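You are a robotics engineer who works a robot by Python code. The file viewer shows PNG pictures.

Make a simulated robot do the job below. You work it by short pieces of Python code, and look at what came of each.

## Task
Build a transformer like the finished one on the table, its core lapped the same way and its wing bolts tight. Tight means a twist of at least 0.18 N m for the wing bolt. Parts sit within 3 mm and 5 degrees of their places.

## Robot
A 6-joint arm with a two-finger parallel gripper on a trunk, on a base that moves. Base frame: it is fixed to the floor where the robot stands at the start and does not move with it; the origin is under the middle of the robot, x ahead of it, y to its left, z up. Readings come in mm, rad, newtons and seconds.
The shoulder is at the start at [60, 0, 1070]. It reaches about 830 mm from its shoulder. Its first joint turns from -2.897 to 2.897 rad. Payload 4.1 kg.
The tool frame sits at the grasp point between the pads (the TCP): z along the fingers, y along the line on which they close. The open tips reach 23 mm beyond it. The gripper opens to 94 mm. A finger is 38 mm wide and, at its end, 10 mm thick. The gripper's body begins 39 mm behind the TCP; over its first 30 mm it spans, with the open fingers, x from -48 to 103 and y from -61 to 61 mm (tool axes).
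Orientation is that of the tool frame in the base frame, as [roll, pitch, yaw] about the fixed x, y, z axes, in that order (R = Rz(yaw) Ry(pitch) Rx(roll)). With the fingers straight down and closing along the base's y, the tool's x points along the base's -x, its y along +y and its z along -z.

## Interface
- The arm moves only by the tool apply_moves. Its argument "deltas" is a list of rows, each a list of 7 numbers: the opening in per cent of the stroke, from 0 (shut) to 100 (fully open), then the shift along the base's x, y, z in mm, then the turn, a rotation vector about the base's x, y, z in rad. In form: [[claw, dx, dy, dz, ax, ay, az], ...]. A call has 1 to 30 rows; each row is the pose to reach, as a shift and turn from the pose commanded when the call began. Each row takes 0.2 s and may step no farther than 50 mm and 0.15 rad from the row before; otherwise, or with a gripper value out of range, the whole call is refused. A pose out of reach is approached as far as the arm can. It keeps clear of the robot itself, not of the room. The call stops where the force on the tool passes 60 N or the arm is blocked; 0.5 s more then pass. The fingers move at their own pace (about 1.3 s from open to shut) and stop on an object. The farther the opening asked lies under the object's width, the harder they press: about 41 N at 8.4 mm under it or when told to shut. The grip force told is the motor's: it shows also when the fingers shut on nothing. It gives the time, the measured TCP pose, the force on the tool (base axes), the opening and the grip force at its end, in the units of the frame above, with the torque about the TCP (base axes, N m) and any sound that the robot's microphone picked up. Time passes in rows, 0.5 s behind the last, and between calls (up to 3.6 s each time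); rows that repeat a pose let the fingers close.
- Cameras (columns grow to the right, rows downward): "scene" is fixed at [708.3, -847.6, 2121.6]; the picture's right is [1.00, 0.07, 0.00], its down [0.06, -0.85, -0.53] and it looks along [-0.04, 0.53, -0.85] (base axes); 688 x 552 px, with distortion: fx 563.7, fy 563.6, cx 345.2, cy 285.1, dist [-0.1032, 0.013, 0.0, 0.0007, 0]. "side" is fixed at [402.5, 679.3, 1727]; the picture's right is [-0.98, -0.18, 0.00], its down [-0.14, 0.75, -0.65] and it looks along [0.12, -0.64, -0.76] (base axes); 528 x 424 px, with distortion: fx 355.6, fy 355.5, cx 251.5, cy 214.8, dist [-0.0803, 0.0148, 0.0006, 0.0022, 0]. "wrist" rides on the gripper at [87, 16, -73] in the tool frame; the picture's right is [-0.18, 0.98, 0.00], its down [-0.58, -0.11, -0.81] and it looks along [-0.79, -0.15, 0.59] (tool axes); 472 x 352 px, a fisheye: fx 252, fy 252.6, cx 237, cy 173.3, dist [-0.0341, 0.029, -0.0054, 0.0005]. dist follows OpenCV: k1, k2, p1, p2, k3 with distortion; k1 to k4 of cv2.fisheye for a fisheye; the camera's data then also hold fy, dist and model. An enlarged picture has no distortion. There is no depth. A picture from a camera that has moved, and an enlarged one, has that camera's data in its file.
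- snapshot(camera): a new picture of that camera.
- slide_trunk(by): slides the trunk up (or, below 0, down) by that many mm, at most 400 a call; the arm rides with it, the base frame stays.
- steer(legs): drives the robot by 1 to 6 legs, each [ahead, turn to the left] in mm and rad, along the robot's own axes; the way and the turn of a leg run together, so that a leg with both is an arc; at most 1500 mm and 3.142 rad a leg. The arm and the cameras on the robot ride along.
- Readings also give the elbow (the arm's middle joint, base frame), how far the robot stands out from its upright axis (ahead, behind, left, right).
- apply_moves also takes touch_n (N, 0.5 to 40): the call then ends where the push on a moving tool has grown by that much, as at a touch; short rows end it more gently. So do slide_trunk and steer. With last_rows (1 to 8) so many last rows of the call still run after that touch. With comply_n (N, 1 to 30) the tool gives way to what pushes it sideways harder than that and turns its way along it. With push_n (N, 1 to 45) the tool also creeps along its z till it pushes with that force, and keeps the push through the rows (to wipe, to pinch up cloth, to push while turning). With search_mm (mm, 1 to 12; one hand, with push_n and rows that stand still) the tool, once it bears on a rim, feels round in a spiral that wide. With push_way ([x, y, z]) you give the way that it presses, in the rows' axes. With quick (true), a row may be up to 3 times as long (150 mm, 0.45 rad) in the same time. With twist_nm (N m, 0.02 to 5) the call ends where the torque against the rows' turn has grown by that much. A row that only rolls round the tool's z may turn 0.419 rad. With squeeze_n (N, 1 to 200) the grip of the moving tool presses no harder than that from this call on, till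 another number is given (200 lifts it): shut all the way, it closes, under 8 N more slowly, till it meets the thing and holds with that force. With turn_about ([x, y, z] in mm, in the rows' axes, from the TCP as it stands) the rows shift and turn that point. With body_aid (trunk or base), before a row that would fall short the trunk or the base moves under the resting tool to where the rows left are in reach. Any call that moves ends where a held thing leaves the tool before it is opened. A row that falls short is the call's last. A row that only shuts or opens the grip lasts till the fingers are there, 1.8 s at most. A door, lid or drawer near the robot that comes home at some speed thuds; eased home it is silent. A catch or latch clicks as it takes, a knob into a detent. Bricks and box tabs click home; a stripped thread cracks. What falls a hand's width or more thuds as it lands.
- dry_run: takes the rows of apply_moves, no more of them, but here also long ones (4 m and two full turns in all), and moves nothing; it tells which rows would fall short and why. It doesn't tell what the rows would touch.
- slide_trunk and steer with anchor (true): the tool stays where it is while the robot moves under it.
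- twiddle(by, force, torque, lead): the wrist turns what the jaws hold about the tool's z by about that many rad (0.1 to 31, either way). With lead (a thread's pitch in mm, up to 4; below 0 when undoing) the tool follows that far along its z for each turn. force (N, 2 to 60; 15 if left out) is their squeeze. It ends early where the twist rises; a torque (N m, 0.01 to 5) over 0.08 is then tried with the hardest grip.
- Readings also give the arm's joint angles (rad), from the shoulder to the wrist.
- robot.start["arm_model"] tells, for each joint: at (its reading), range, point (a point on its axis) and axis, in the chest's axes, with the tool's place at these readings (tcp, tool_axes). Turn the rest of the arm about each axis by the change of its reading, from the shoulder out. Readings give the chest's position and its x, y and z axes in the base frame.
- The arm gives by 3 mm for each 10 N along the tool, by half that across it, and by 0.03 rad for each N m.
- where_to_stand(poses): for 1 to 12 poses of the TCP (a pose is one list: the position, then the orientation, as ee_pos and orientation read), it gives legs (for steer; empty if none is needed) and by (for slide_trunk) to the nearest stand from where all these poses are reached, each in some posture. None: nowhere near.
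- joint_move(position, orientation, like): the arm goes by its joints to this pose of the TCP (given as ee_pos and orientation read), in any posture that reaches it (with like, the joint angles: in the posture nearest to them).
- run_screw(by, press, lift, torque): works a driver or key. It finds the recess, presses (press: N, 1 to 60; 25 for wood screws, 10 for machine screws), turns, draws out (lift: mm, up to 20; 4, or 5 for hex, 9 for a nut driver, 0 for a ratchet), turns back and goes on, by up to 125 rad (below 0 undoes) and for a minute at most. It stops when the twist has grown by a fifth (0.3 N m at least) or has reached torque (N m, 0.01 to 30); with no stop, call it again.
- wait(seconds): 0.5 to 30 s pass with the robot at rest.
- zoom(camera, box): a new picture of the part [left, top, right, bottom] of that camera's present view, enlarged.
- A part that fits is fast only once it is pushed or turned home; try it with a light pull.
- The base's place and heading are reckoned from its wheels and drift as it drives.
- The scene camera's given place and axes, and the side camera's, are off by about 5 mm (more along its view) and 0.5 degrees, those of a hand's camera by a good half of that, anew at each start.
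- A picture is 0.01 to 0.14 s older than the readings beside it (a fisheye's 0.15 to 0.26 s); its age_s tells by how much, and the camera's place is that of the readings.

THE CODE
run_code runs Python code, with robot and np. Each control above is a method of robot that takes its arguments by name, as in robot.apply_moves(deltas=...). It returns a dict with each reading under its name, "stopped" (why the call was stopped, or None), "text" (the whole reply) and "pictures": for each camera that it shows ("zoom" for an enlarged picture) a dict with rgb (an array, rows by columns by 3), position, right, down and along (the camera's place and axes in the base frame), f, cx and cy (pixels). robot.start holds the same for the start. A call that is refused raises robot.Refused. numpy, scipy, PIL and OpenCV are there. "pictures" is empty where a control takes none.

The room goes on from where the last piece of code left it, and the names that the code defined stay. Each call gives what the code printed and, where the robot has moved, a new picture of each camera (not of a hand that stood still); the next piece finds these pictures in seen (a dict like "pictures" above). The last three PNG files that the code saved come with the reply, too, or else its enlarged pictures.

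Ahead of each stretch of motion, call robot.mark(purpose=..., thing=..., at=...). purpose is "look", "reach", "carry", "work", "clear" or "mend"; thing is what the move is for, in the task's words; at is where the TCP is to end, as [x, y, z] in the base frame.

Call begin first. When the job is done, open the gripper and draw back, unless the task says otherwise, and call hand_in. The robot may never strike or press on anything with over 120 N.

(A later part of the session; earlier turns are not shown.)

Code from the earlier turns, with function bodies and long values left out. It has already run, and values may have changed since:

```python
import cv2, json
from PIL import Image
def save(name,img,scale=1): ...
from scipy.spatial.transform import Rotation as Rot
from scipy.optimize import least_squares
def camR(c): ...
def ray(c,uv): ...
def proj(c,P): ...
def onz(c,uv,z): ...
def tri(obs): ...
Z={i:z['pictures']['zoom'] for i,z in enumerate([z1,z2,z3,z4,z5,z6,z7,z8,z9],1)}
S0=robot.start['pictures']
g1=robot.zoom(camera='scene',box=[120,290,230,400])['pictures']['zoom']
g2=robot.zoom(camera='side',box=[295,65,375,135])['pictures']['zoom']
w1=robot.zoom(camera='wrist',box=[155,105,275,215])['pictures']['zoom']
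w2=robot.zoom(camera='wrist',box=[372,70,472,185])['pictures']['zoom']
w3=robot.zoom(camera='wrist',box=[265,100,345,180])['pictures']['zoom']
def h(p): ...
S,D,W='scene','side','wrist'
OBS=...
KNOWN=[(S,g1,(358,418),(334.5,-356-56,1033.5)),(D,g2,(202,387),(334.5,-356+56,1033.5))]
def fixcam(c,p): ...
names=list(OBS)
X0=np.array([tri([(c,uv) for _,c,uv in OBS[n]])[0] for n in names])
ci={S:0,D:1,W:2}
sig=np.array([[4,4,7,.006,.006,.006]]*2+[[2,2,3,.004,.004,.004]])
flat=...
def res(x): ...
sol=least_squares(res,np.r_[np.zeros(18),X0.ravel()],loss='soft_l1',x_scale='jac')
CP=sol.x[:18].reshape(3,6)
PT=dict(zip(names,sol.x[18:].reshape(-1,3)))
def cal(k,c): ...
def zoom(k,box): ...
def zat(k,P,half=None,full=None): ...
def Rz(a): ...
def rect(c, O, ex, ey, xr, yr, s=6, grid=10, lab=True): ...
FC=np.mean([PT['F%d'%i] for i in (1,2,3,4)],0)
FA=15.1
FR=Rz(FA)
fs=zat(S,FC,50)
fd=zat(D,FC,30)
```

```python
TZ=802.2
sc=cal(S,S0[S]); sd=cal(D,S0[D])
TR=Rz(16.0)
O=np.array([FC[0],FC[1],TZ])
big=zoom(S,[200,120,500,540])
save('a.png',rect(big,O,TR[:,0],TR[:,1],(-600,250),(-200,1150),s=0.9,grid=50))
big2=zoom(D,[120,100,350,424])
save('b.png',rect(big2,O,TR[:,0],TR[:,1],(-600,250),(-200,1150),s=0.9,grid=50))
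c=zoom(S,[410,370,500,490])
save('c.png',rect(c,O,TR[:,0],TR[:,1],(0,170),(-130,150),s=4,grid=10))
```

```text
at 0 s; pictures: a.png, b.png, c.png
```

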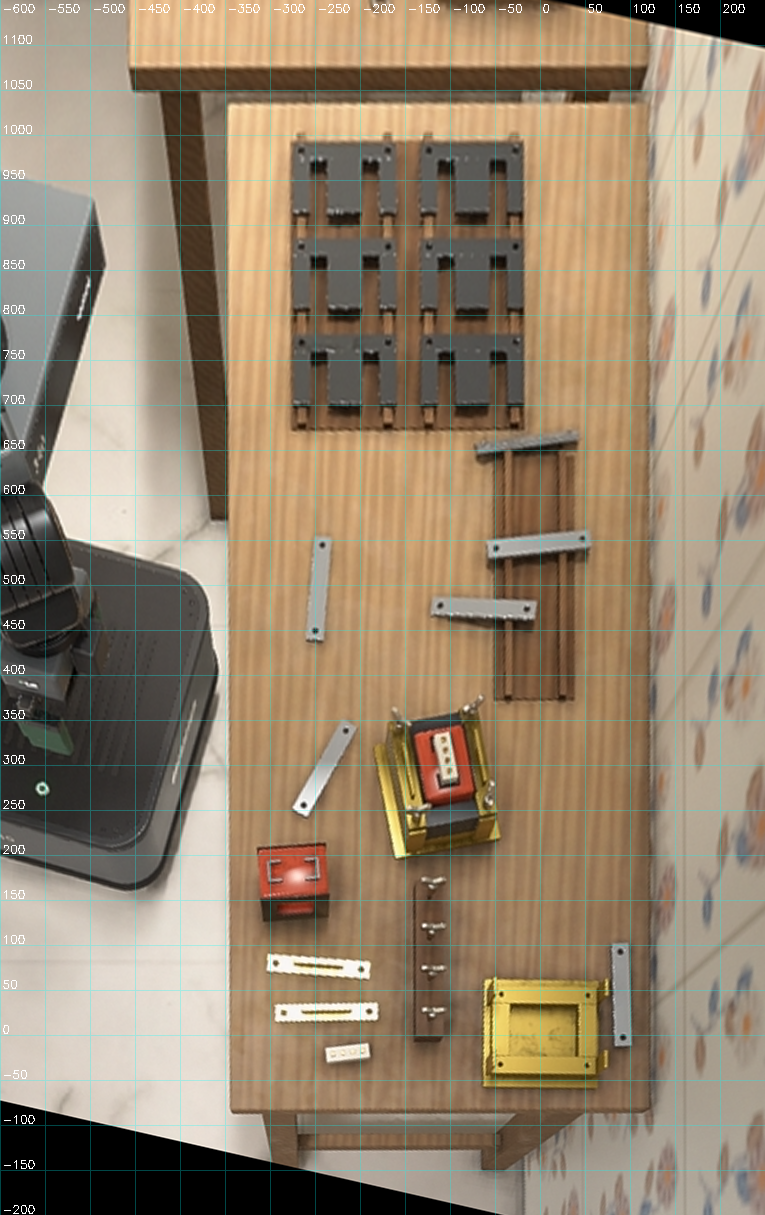

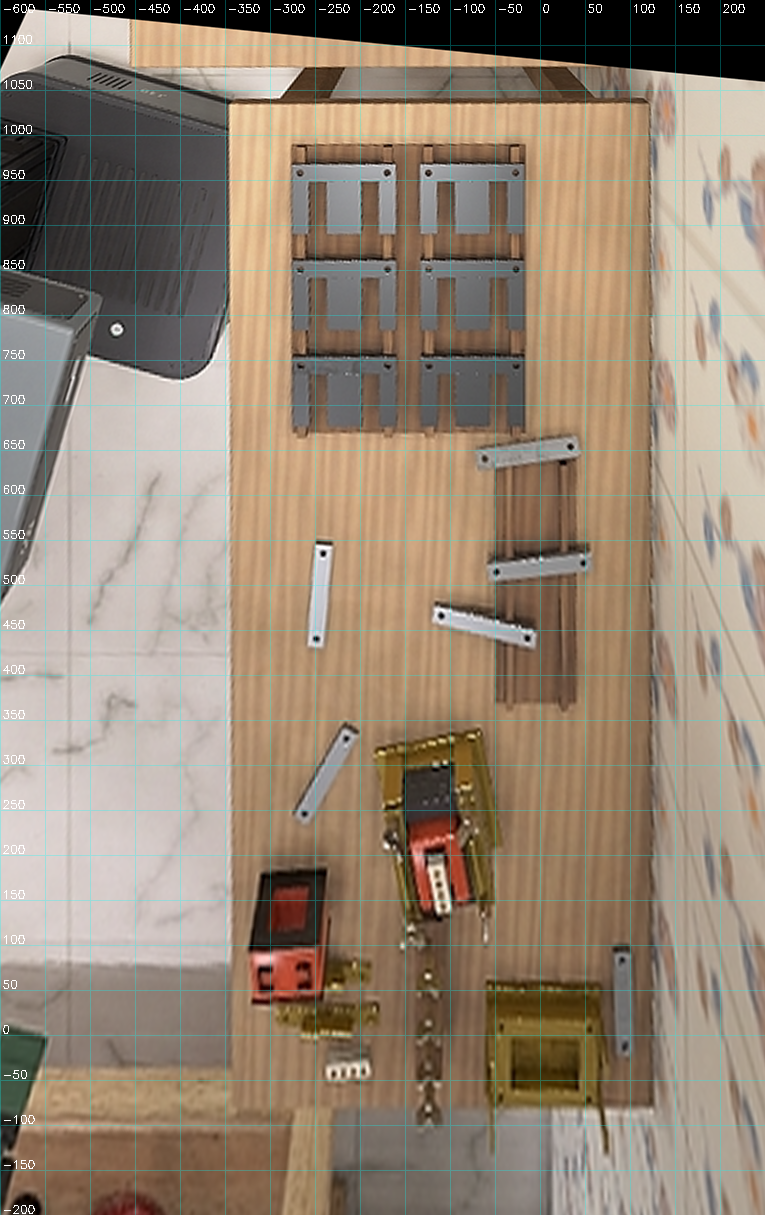

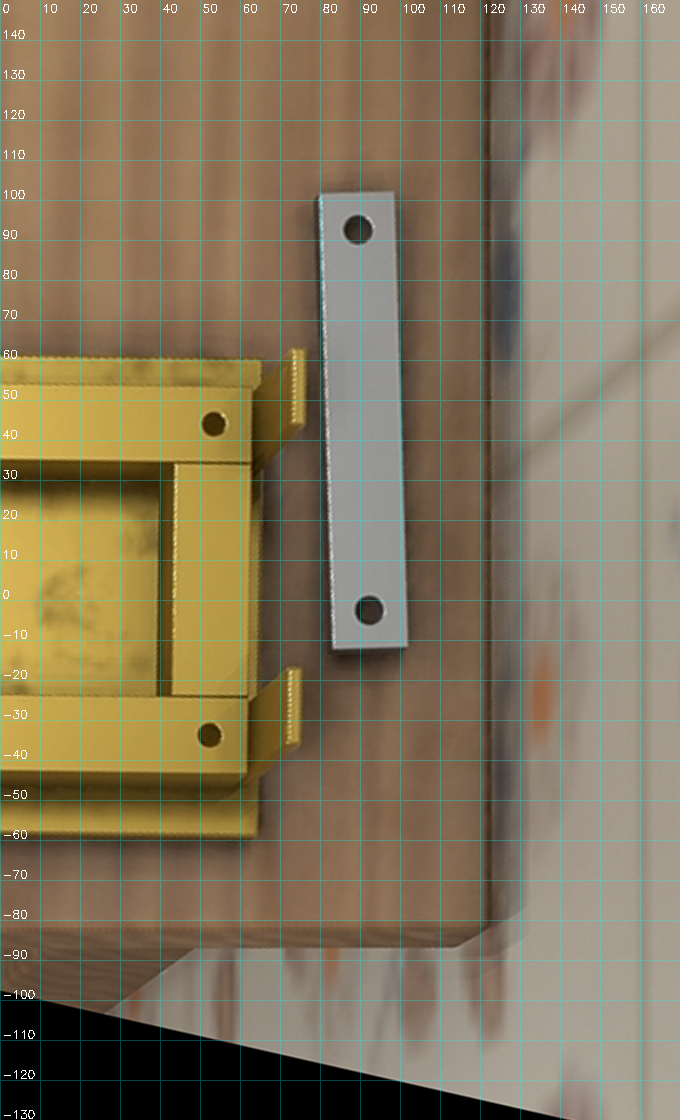

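```python
def T(P): return (np.array(P)-[FC[0],FC[1],0])@TR
def B(p): return np.array(p,float)@TR.T+[FC[0],FC[1],0]
c1=zoom(S,[400,470,490,552]); c2=zoom(D,[140,70,230,150]); c3=zoom(D,[300,170,500,410])
```

```text
at 0 s; pictures: 025_zoom.png, 026_zoom.png, 027_zoom.png
```

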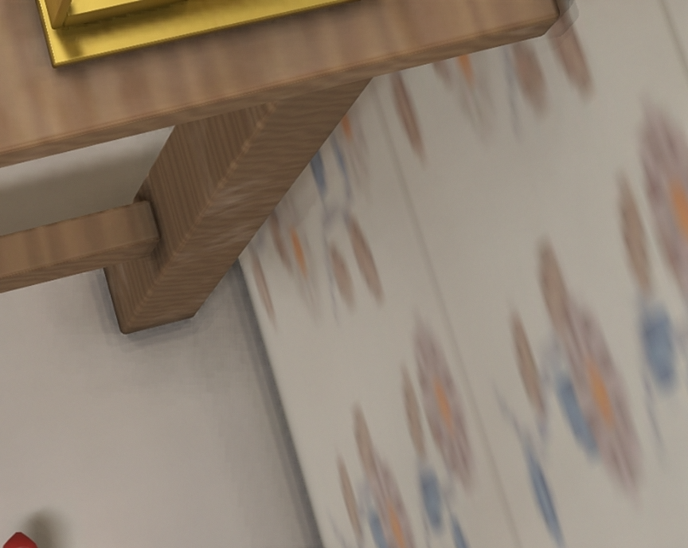

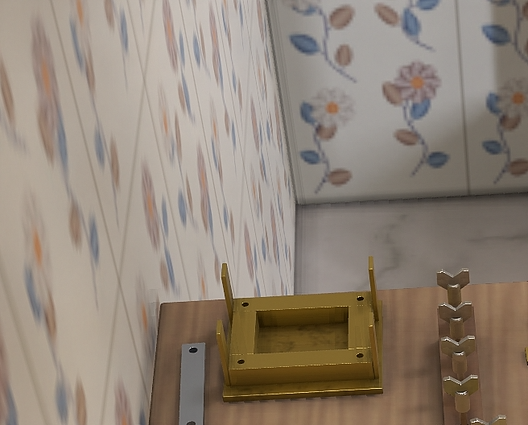

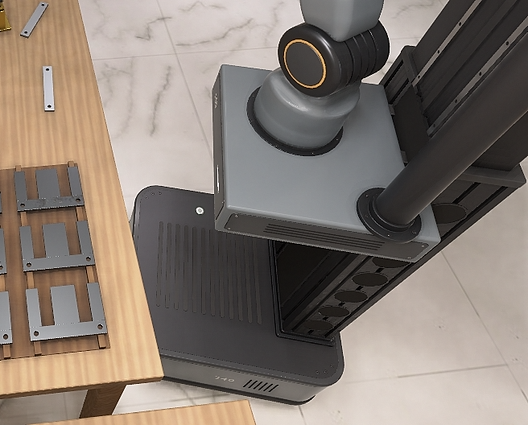

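```python
print('wall',T(onz(c1,[(238,258),(320,546)],0)),T(onz(c2,[(297,204),(293,290)],0)))
print('leg',T(onz(c1,[(125,333),(195,318)],0)))
# robot platform corners
r1=zoom(S,[40,170,260,440])
save('a.png',r1['rgb'],1.5)
for uv in [(222,64),(213,228),(440,240),(378,85)]:
    print(uv,[onz(c3,uv,z) for z in (820,850,880)])
print(robot.start['stands out'])
```

```text
wall [[ 128.86  -27.7     0.  ]
 [ 128.11 -179.42    0.  ]] [[  133.4  -1474.95     0.  ]
 [  136.62 -1232.49     0.  ]]
leg [[ 54.82 -51.58   0.  ]
 [ 95.6  -52.78   0.  ]]
(222, 64) [array([ 155.81, -182.16,  820.  ]), array([ 163.79, -153.72,  850.  ]), array([ 171.78, -125.28,  880.  ])]
(213, 228) [array([179.86, 188.19, 820.  ]), array([187.05, 204.42, 850.  ]), array([194.25, 220.65, 880.  ])]
(440, 240) [array([-181.51,  143.73,  820.  ]), array([-162.41,  161.43,  850.  ]), array([-143.3 ,  179.13,  880.  ])]
(378, 85) [array([-145.23, -180.55,  820.  ]), array([-127.32, -152.16,  850.  ]), array([-109.41, -123.78,  880.  ])]
[389.0, 255.0, 270.0, 417.0]
at 0 s; pictures: a.png
```

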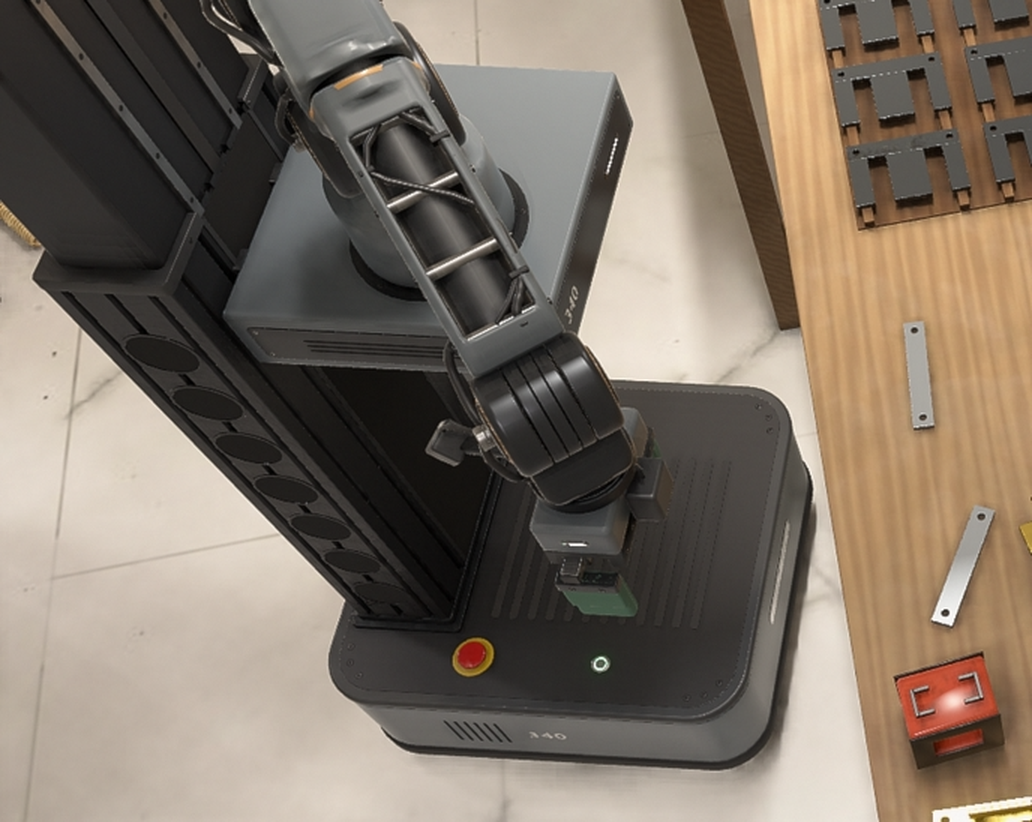

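```python
Ec={i:(PT[f'E{i}a']+PT[f'E{i}b'])/2 for i in range(1,7)}
print({i:T(p) for i,p in Ec.items()})
e=zat(S,Ec[5]+[10,-30,0]); e2=zat(D,Ec[1]+[10,-30,0])
a=rect(e,Ec[5],TR[:,0],TR[:,1],(-70,70),(-80,20),s=6); b=rect(e2,Ec[1],TR[:,0],TR[:,1],(-70,70),(-80,20),s=6)
save('a.png',np.vstack([a,b]))
CC=np.mean([PT['c%d'%i] for i in (1,2,3,4)],0); CR=Rz(20.2); print(CC,T(CC))
cs=zat(S,CC-[0,0,30]); cd=zat(D,CC-[0,0,30]); cw=zat(W,CC-[0,0,30],38)
O1=np.array([CC[0],CC[1],TZ])
a=rect(cd,O1+CR[:,1]*27.25,CR[:,0],[0,0,1],(-45,45),(-5,80),s=6,grid=5)
b=rect(cw,O1+CR[:,1]*27.25,CR[:,0],[0,0,1],(-45,45),(-5,80),s=6,grid=5)
c=rect(cs,O1-CR[:,1]*27.25,CR[:,0],[0,0,1],(-45,45),(-5,80),s=6,grid=5)
d=rect(cs,CC,CR[:,0],CR[:,1],(-45,45),(-42.5,42.5),s=6,grid=5)
save('b.png',np.vstack([np.hstack([a,b]),np.hstack([c,d])]))
```

```text
{1: array([-217.45,  964.6 ,  819.75]), 2: array([-77.55, 964.73, 819.68]), 3: array([-217.29,  859.45,  819.66]), 4: array([-77.33, 859.84, 819.72]), 5: array([-216.98,  754.38,  819.76]), 6: array([-77.15, 754.71, 819.72])}
[ 561.9 -400.9  871.4] [-272.59  155.89  871.4 ]
at 0 s; pictures: a.png, b.png
```

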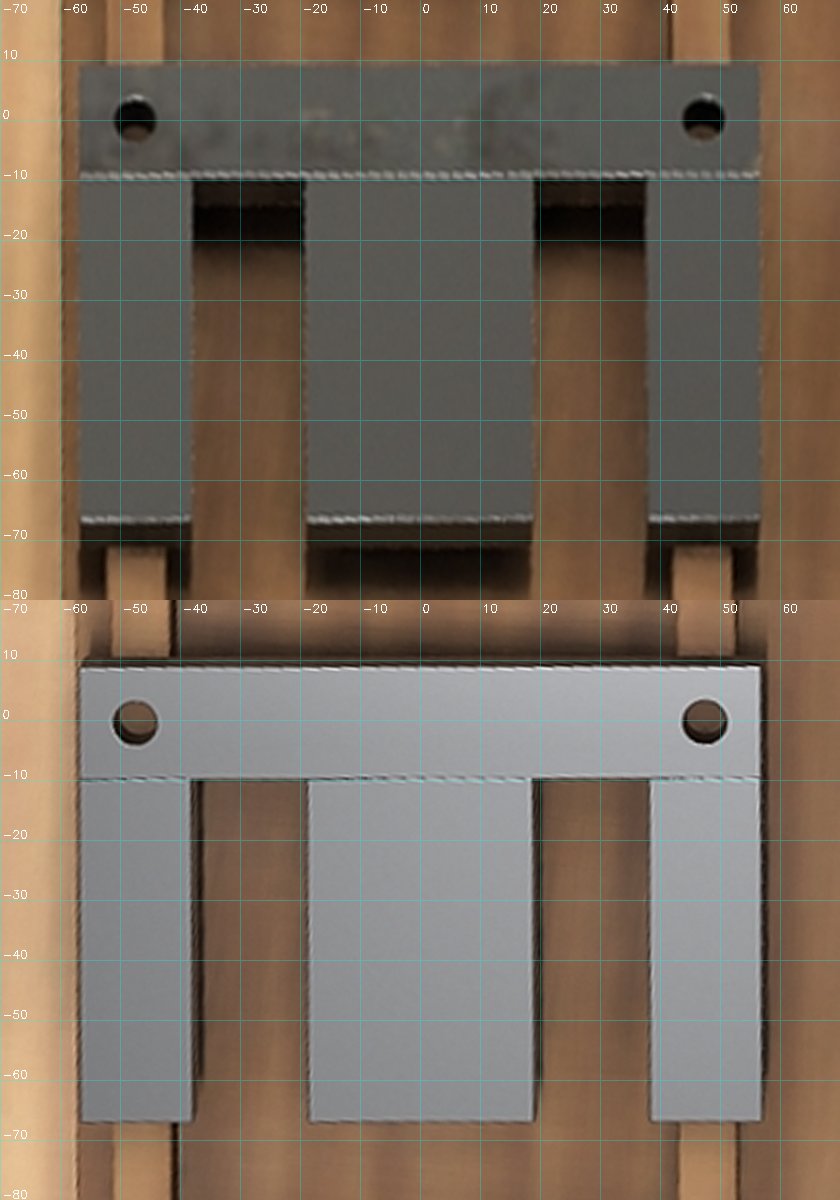

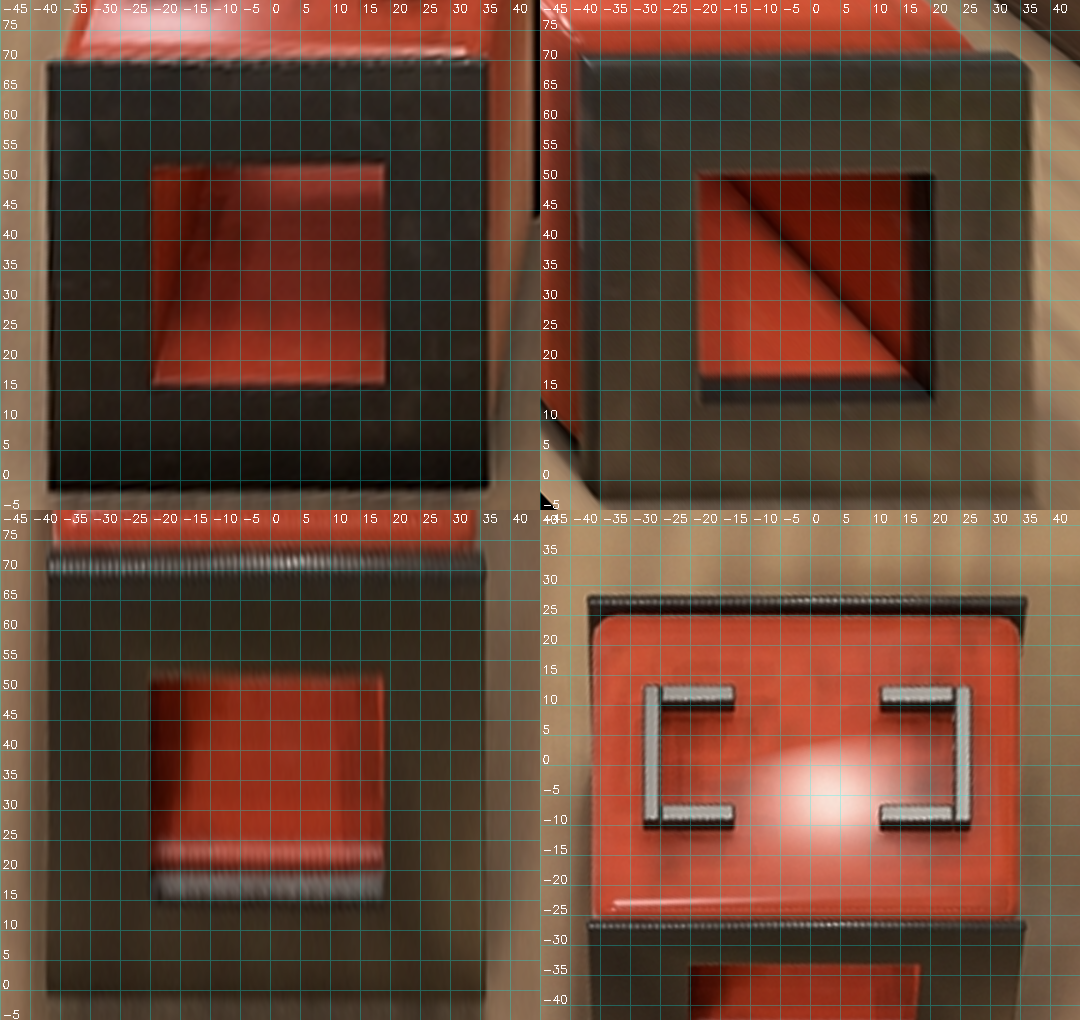

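```python
SC=B([-115,270,850])
ss=zat(S,SC,44); sdd=zat(D,SC,30)
save('a.png',ss['rgb'],2); save('b.png',sdd['rgb'],2.5)
print(ss['f'],sdd['f'])
```

```text
3488.3 2494.6
at 0 s; pictures: a.png, b.png
```

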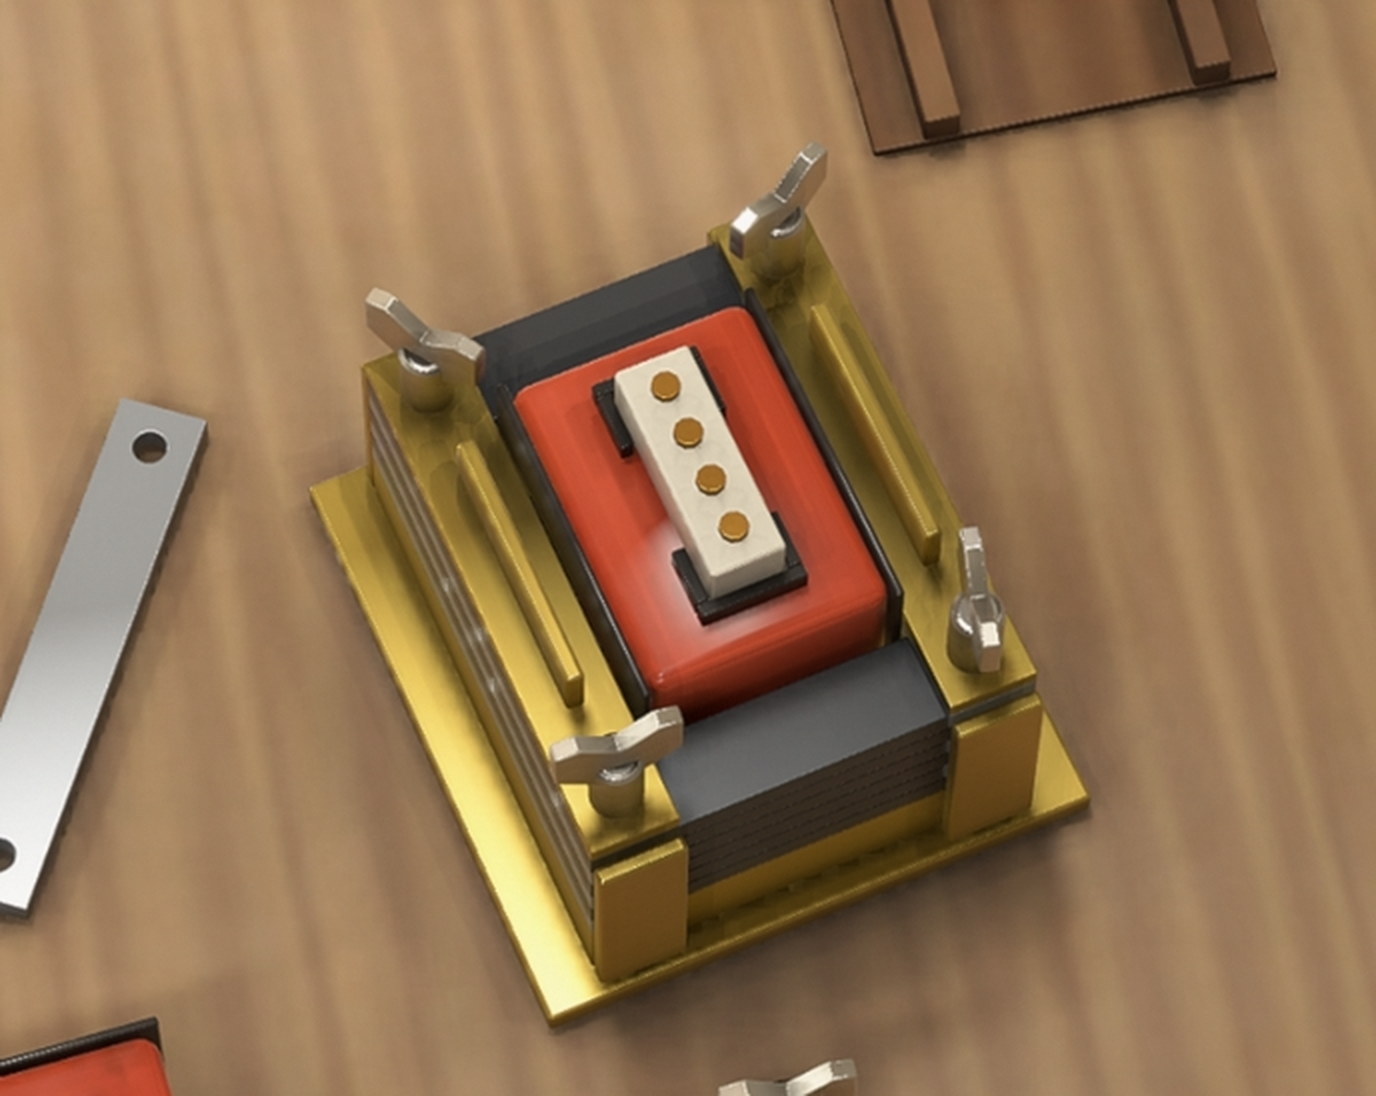

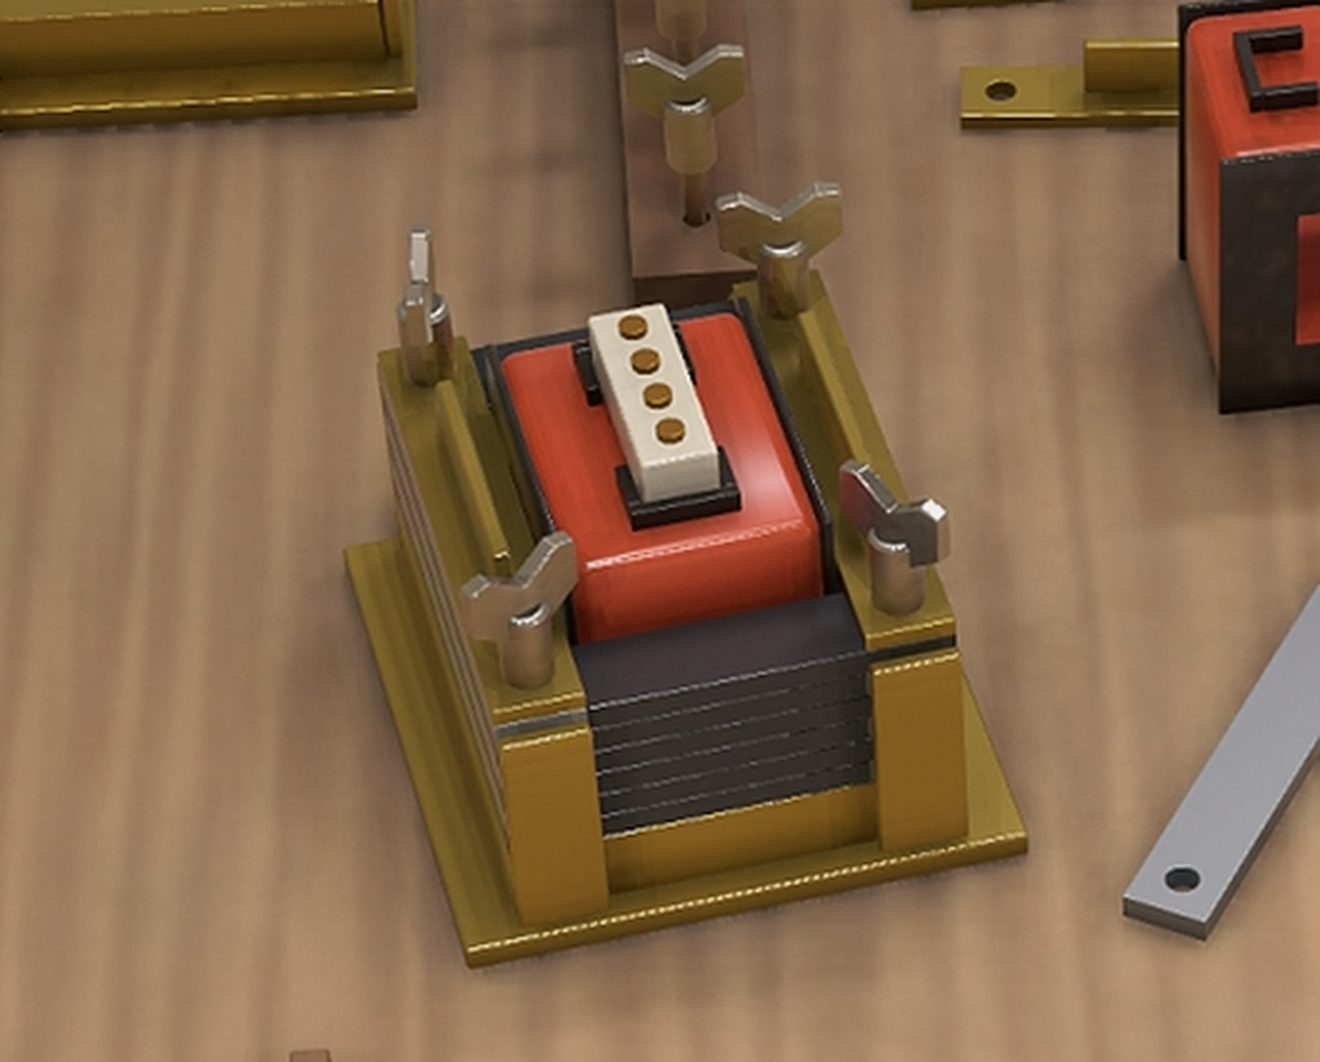

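```python
def hs(p,s): return ((p[0]+0.5)/s-0.5,(p[1]+0.5)/s-0.5)
pr={'plate-+':((311,489),(1027,836)),'plate+-':((1088,797),(345,549)),
'st-+o':((363,368),(954,619)),'st--o':((590,851),(818,272)),'st+-o':((1035,674),(378,353)),'st++i':((708,232),(584,693)),
'ts1':((733,525),(632,326)),'ts4':((665,385),(671,430)),'w1':((665,712),(728,196)),'w2':((566,742),(828,187)),
'fin-':((929,536),(443,385)),'fin+':((817,308),(500,556))}
SP={}
for k,(a,b) in pr.items():
    SP[k],e=tri([(ss,hs(a,2)),(sdd,hs(b,2.5))]); print(k,SP[k],e)
d=SP['st-+o']-SP['st--o']; sa=np.degrees(np.arctan2(d[1],d[0])); print(sa,np.linalg.norm(d))
SR=Rz(sa); S_O=(SP['st-+o']+SP['st+-o'])/2; S_O[2]=TZ
for k in SP: print(k,(SP[k]-S_O)@SR)
a=rect(sdd,S_O+SR[:,0]*56.7,SR[:,1],[0,0,1],(-65,65),(-5,105),s=6,grid=5)
b=rect(ss,S_O-SR[:,0]*56.7,SR[:,1],[0,0,1],(-65,65),(-5,105),s=6,grid=5)
save('a.png',np.hstack([a,b]))
```

```text
plate-+ [ 601.21 -219.66  806.28] [0.08 0.08]
plate+- [ 764.4  -279.3   806.44] [0.35 0.35]
st-+o [ 614.49 -220.3   865.01] [0.56 0.56]
st--o [ 665.76 -321.08  864.23] [0.03 0.03]
st+-o [ 750.77 -279.    864.33] [0.34 0.34]
st++i [ 682.27 -185.71  865.46] [0.87 0.87]
ts1 [ 690.28 -264.18  893.32] [0.18 0.18]
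ts4 [ 675.27 -234.79  893.18] [0.02 0.02]
w1 [ 679.49 -305.09  895.66] [0.3 0.3]
w2 [ 660.46 -312.22  895.09] [0.31 0.31]
fin- [ 729.08 -256.81  877.82] [0.72 0.72]
fin+ [ 704.7  -208.34  878.15] [0.43 0.43]
116.96452852908058 113.07373206747401
plate-+ [63.65 58.96  4.08]
plate+- [-63.5  -59.43   4.24]
st-+o [57.06 47.42 62.81]
st--o [-56.01  47.42  62.03]
st+-o [-57.06 -47.42  62.13]
st++i [ 57.16 -28.68  63.26]
ts1 [-16.41  -0.24  91.12]
ts4 [16.58 -0.18 90.98]
w1 [-47.99  27.94  93.46]
w2 [-45.71  48.13  92.89]
fin- [-27.44 -38.16  75.62]
fin+ [ 26.82 -38.4   75.95]
at 0 s; pictures: a.png
```

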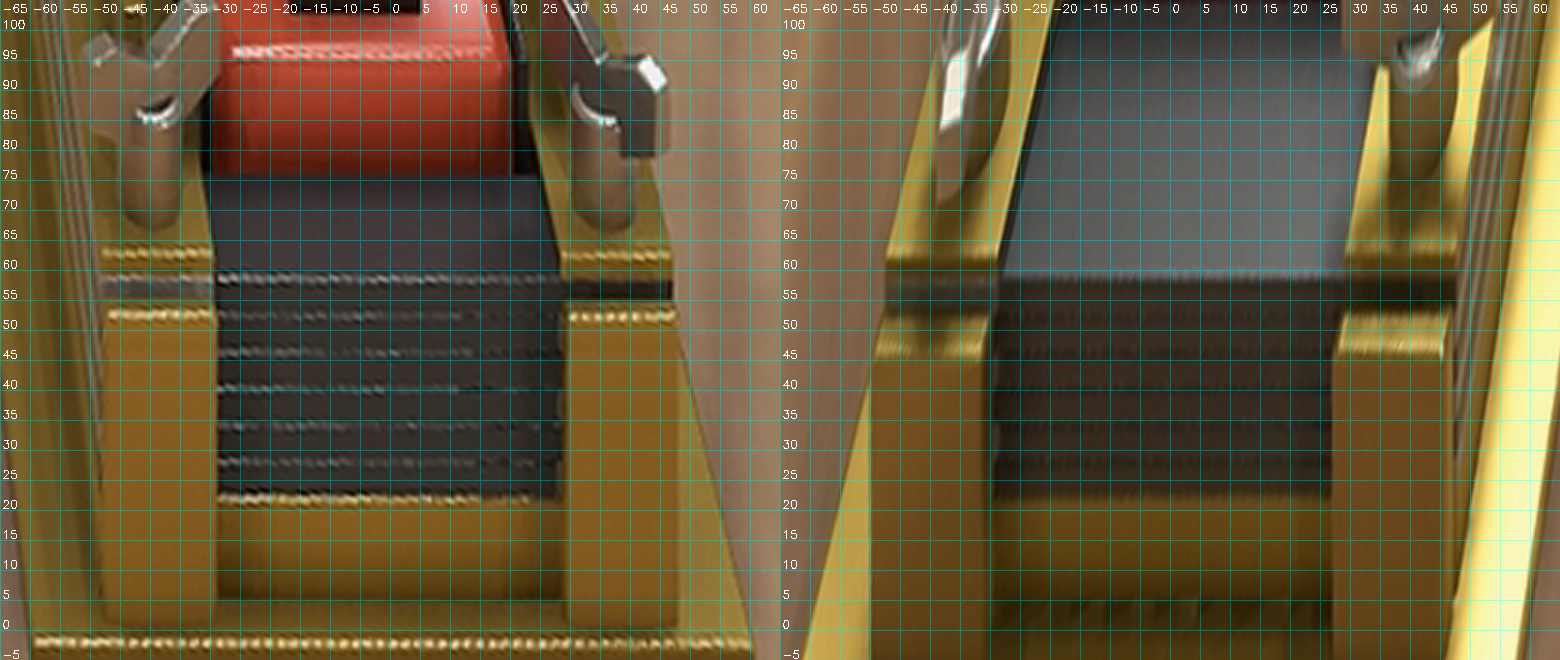

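```python
TZ=801.2
print('plat top FL',tri([(r1,hs((613,74),1.5)),(c3,(226,205))]))
print('plat low FL',tri([(r1,hs((633,122),1.5)),(c3,(213,228))]))
print('plat top FR',onz(c3,(222,64),832))
print('base front',onz(r1,hs((790,430),1.5),230),onz(r1,hs((812,470),1.5),30),onz(r1,hs((775,735),1.5),30))
def Rrpy(o): return Rot.from_euler('xyz',o).as_matrix()
R0=Rrpy(robot.start['orientation']); P0=np.array(robot.start['ee_pos'])
def intool(c,R,P):
    d=dict(c); d['position']=(c['position']-P)@R
    for k in ('right','down','along'): d[k]=np.array(c[k])@R
    return d
wt=intool(cal(W,S0[W]),R0,P0); print(wt['position'],camR(wt))
print('body corners',onz(wt,[(100,215),(368,195)],-39))
wa=zoom(W,[60,100,240,280]); wb=zoom(W,[270,80,420,270])
save('a.png',np.hstack([wa['rgb'],wb['rgb']]),1.7)
G1=cal(S,g1);G2=cal(D,g2)
a=rect(G2,P0+[0,47,0],[-1,0,0],[0,0,1],(-80,130),(-40,200),s=3.5)
b=rect(G2,P0+[0,0,0],[-1,0,0],[0,0,1],(-80,130),(-40,200),s=3.5)
save('b.png',np.hstack([a,b]))
```

```text
plat top FL (array([178.66, 191.32, 904.79]), array([1.27, 1.27]))
plat low FL (array([180.49, 193.35, 830.48]), array([1.85, 1.85]))
plat top FR [ 159.   -170.79  832.  ]
base front [244.97 177.08 230.  ] [237.81 222.59  30.  ] [ 247.42 -165.85   30.  ]
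[ 90.99  17.76 -76.9 ] [[-0.18  0.98  0.  ]
 [-0.58 -0.11 -0.81]
 [-0.79 -0.15  0.59]]
body corners [[ 22.73 -48.94 -39.  ]
 [ 20.8   48.21 -39.  ]]
at 0 s; pictures: a.png, b.png
```

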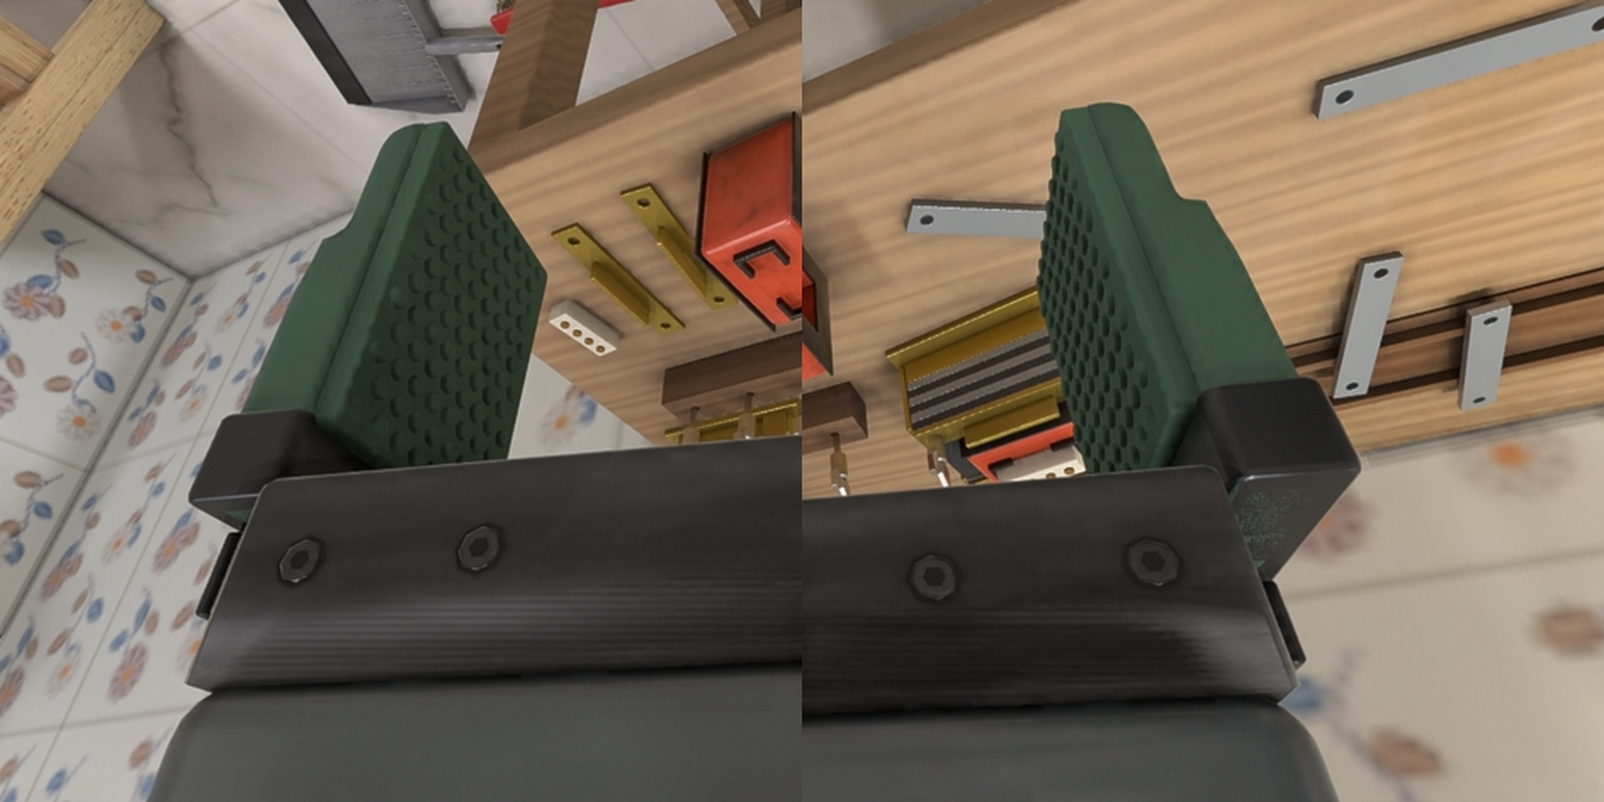

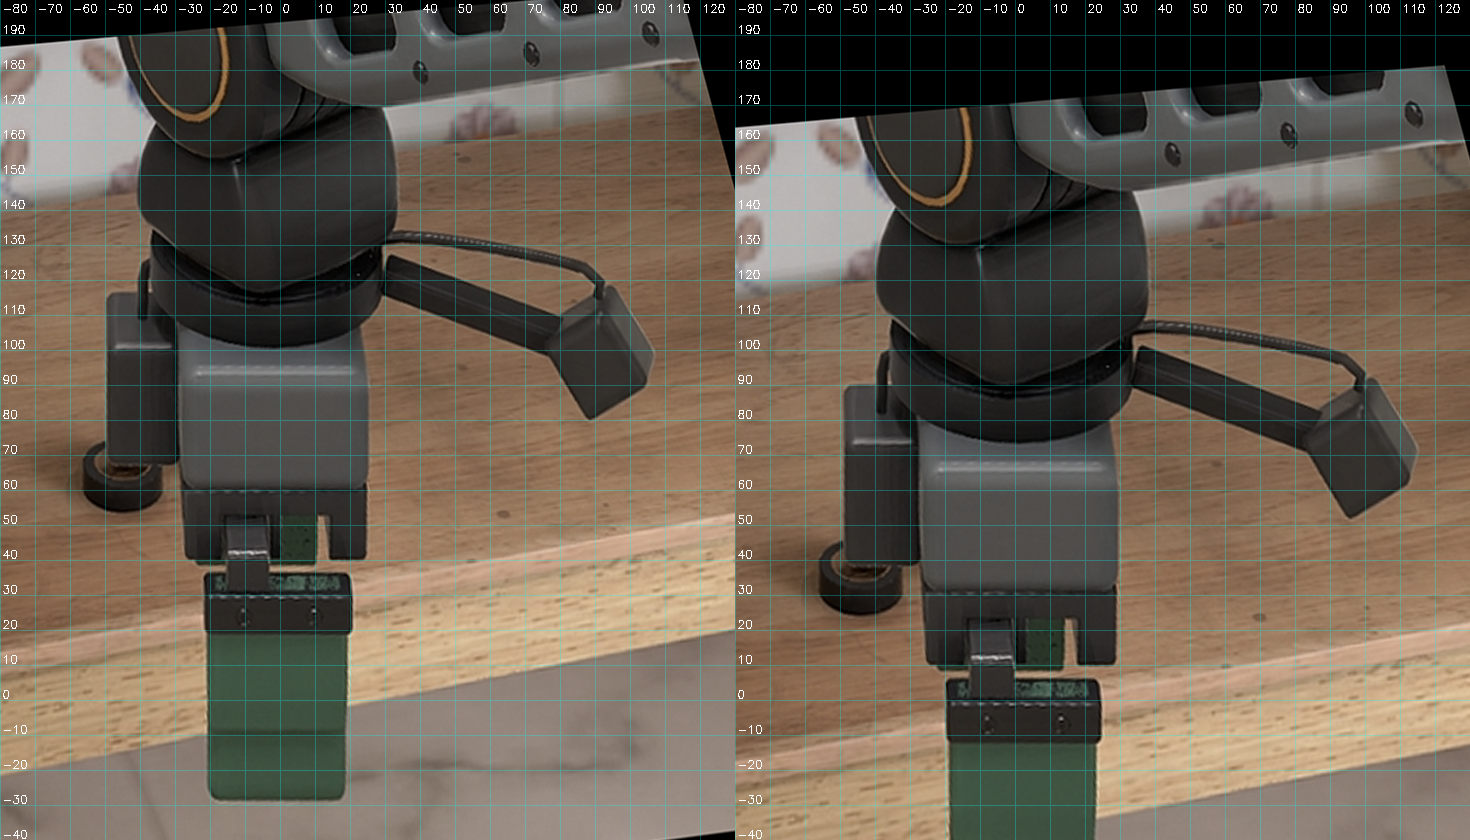

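```python
import time,datetime
Pf=(PT['IfA']+PT['IfB'])/2
fs1=zat(S,Pf,30); fd1=zat(D,Pf,30)
save('a.png',fs1['rgb'],1.7); save('b.png',fd1['rgb'],2)
bs=zat(S,B([-125,80,860]),46); bd=zat(D,B([-125,80,860]),30)
save('c.png',np.hstack([np.array(Image.fromarray(bs['rgb'][:,200:500]).resize((600,1096),Image.LANCZOS)),np.array(Image.fromarray(bd['rgb'][:,150:380]).resize((593,1096),Image.LANCZOS))]))
print(bd['rgb'].shape)
print('brush',T(onz(cal(W,S0[W]),[(203,78),(105,85)],10)))
```

```text
(425, 528, 3)
brush [[ -12.47 -166.48   10.  ]
 [-277.24 -674.3    10.  ]]
at 0 s; pictures: a.png, b.png, c.png
```

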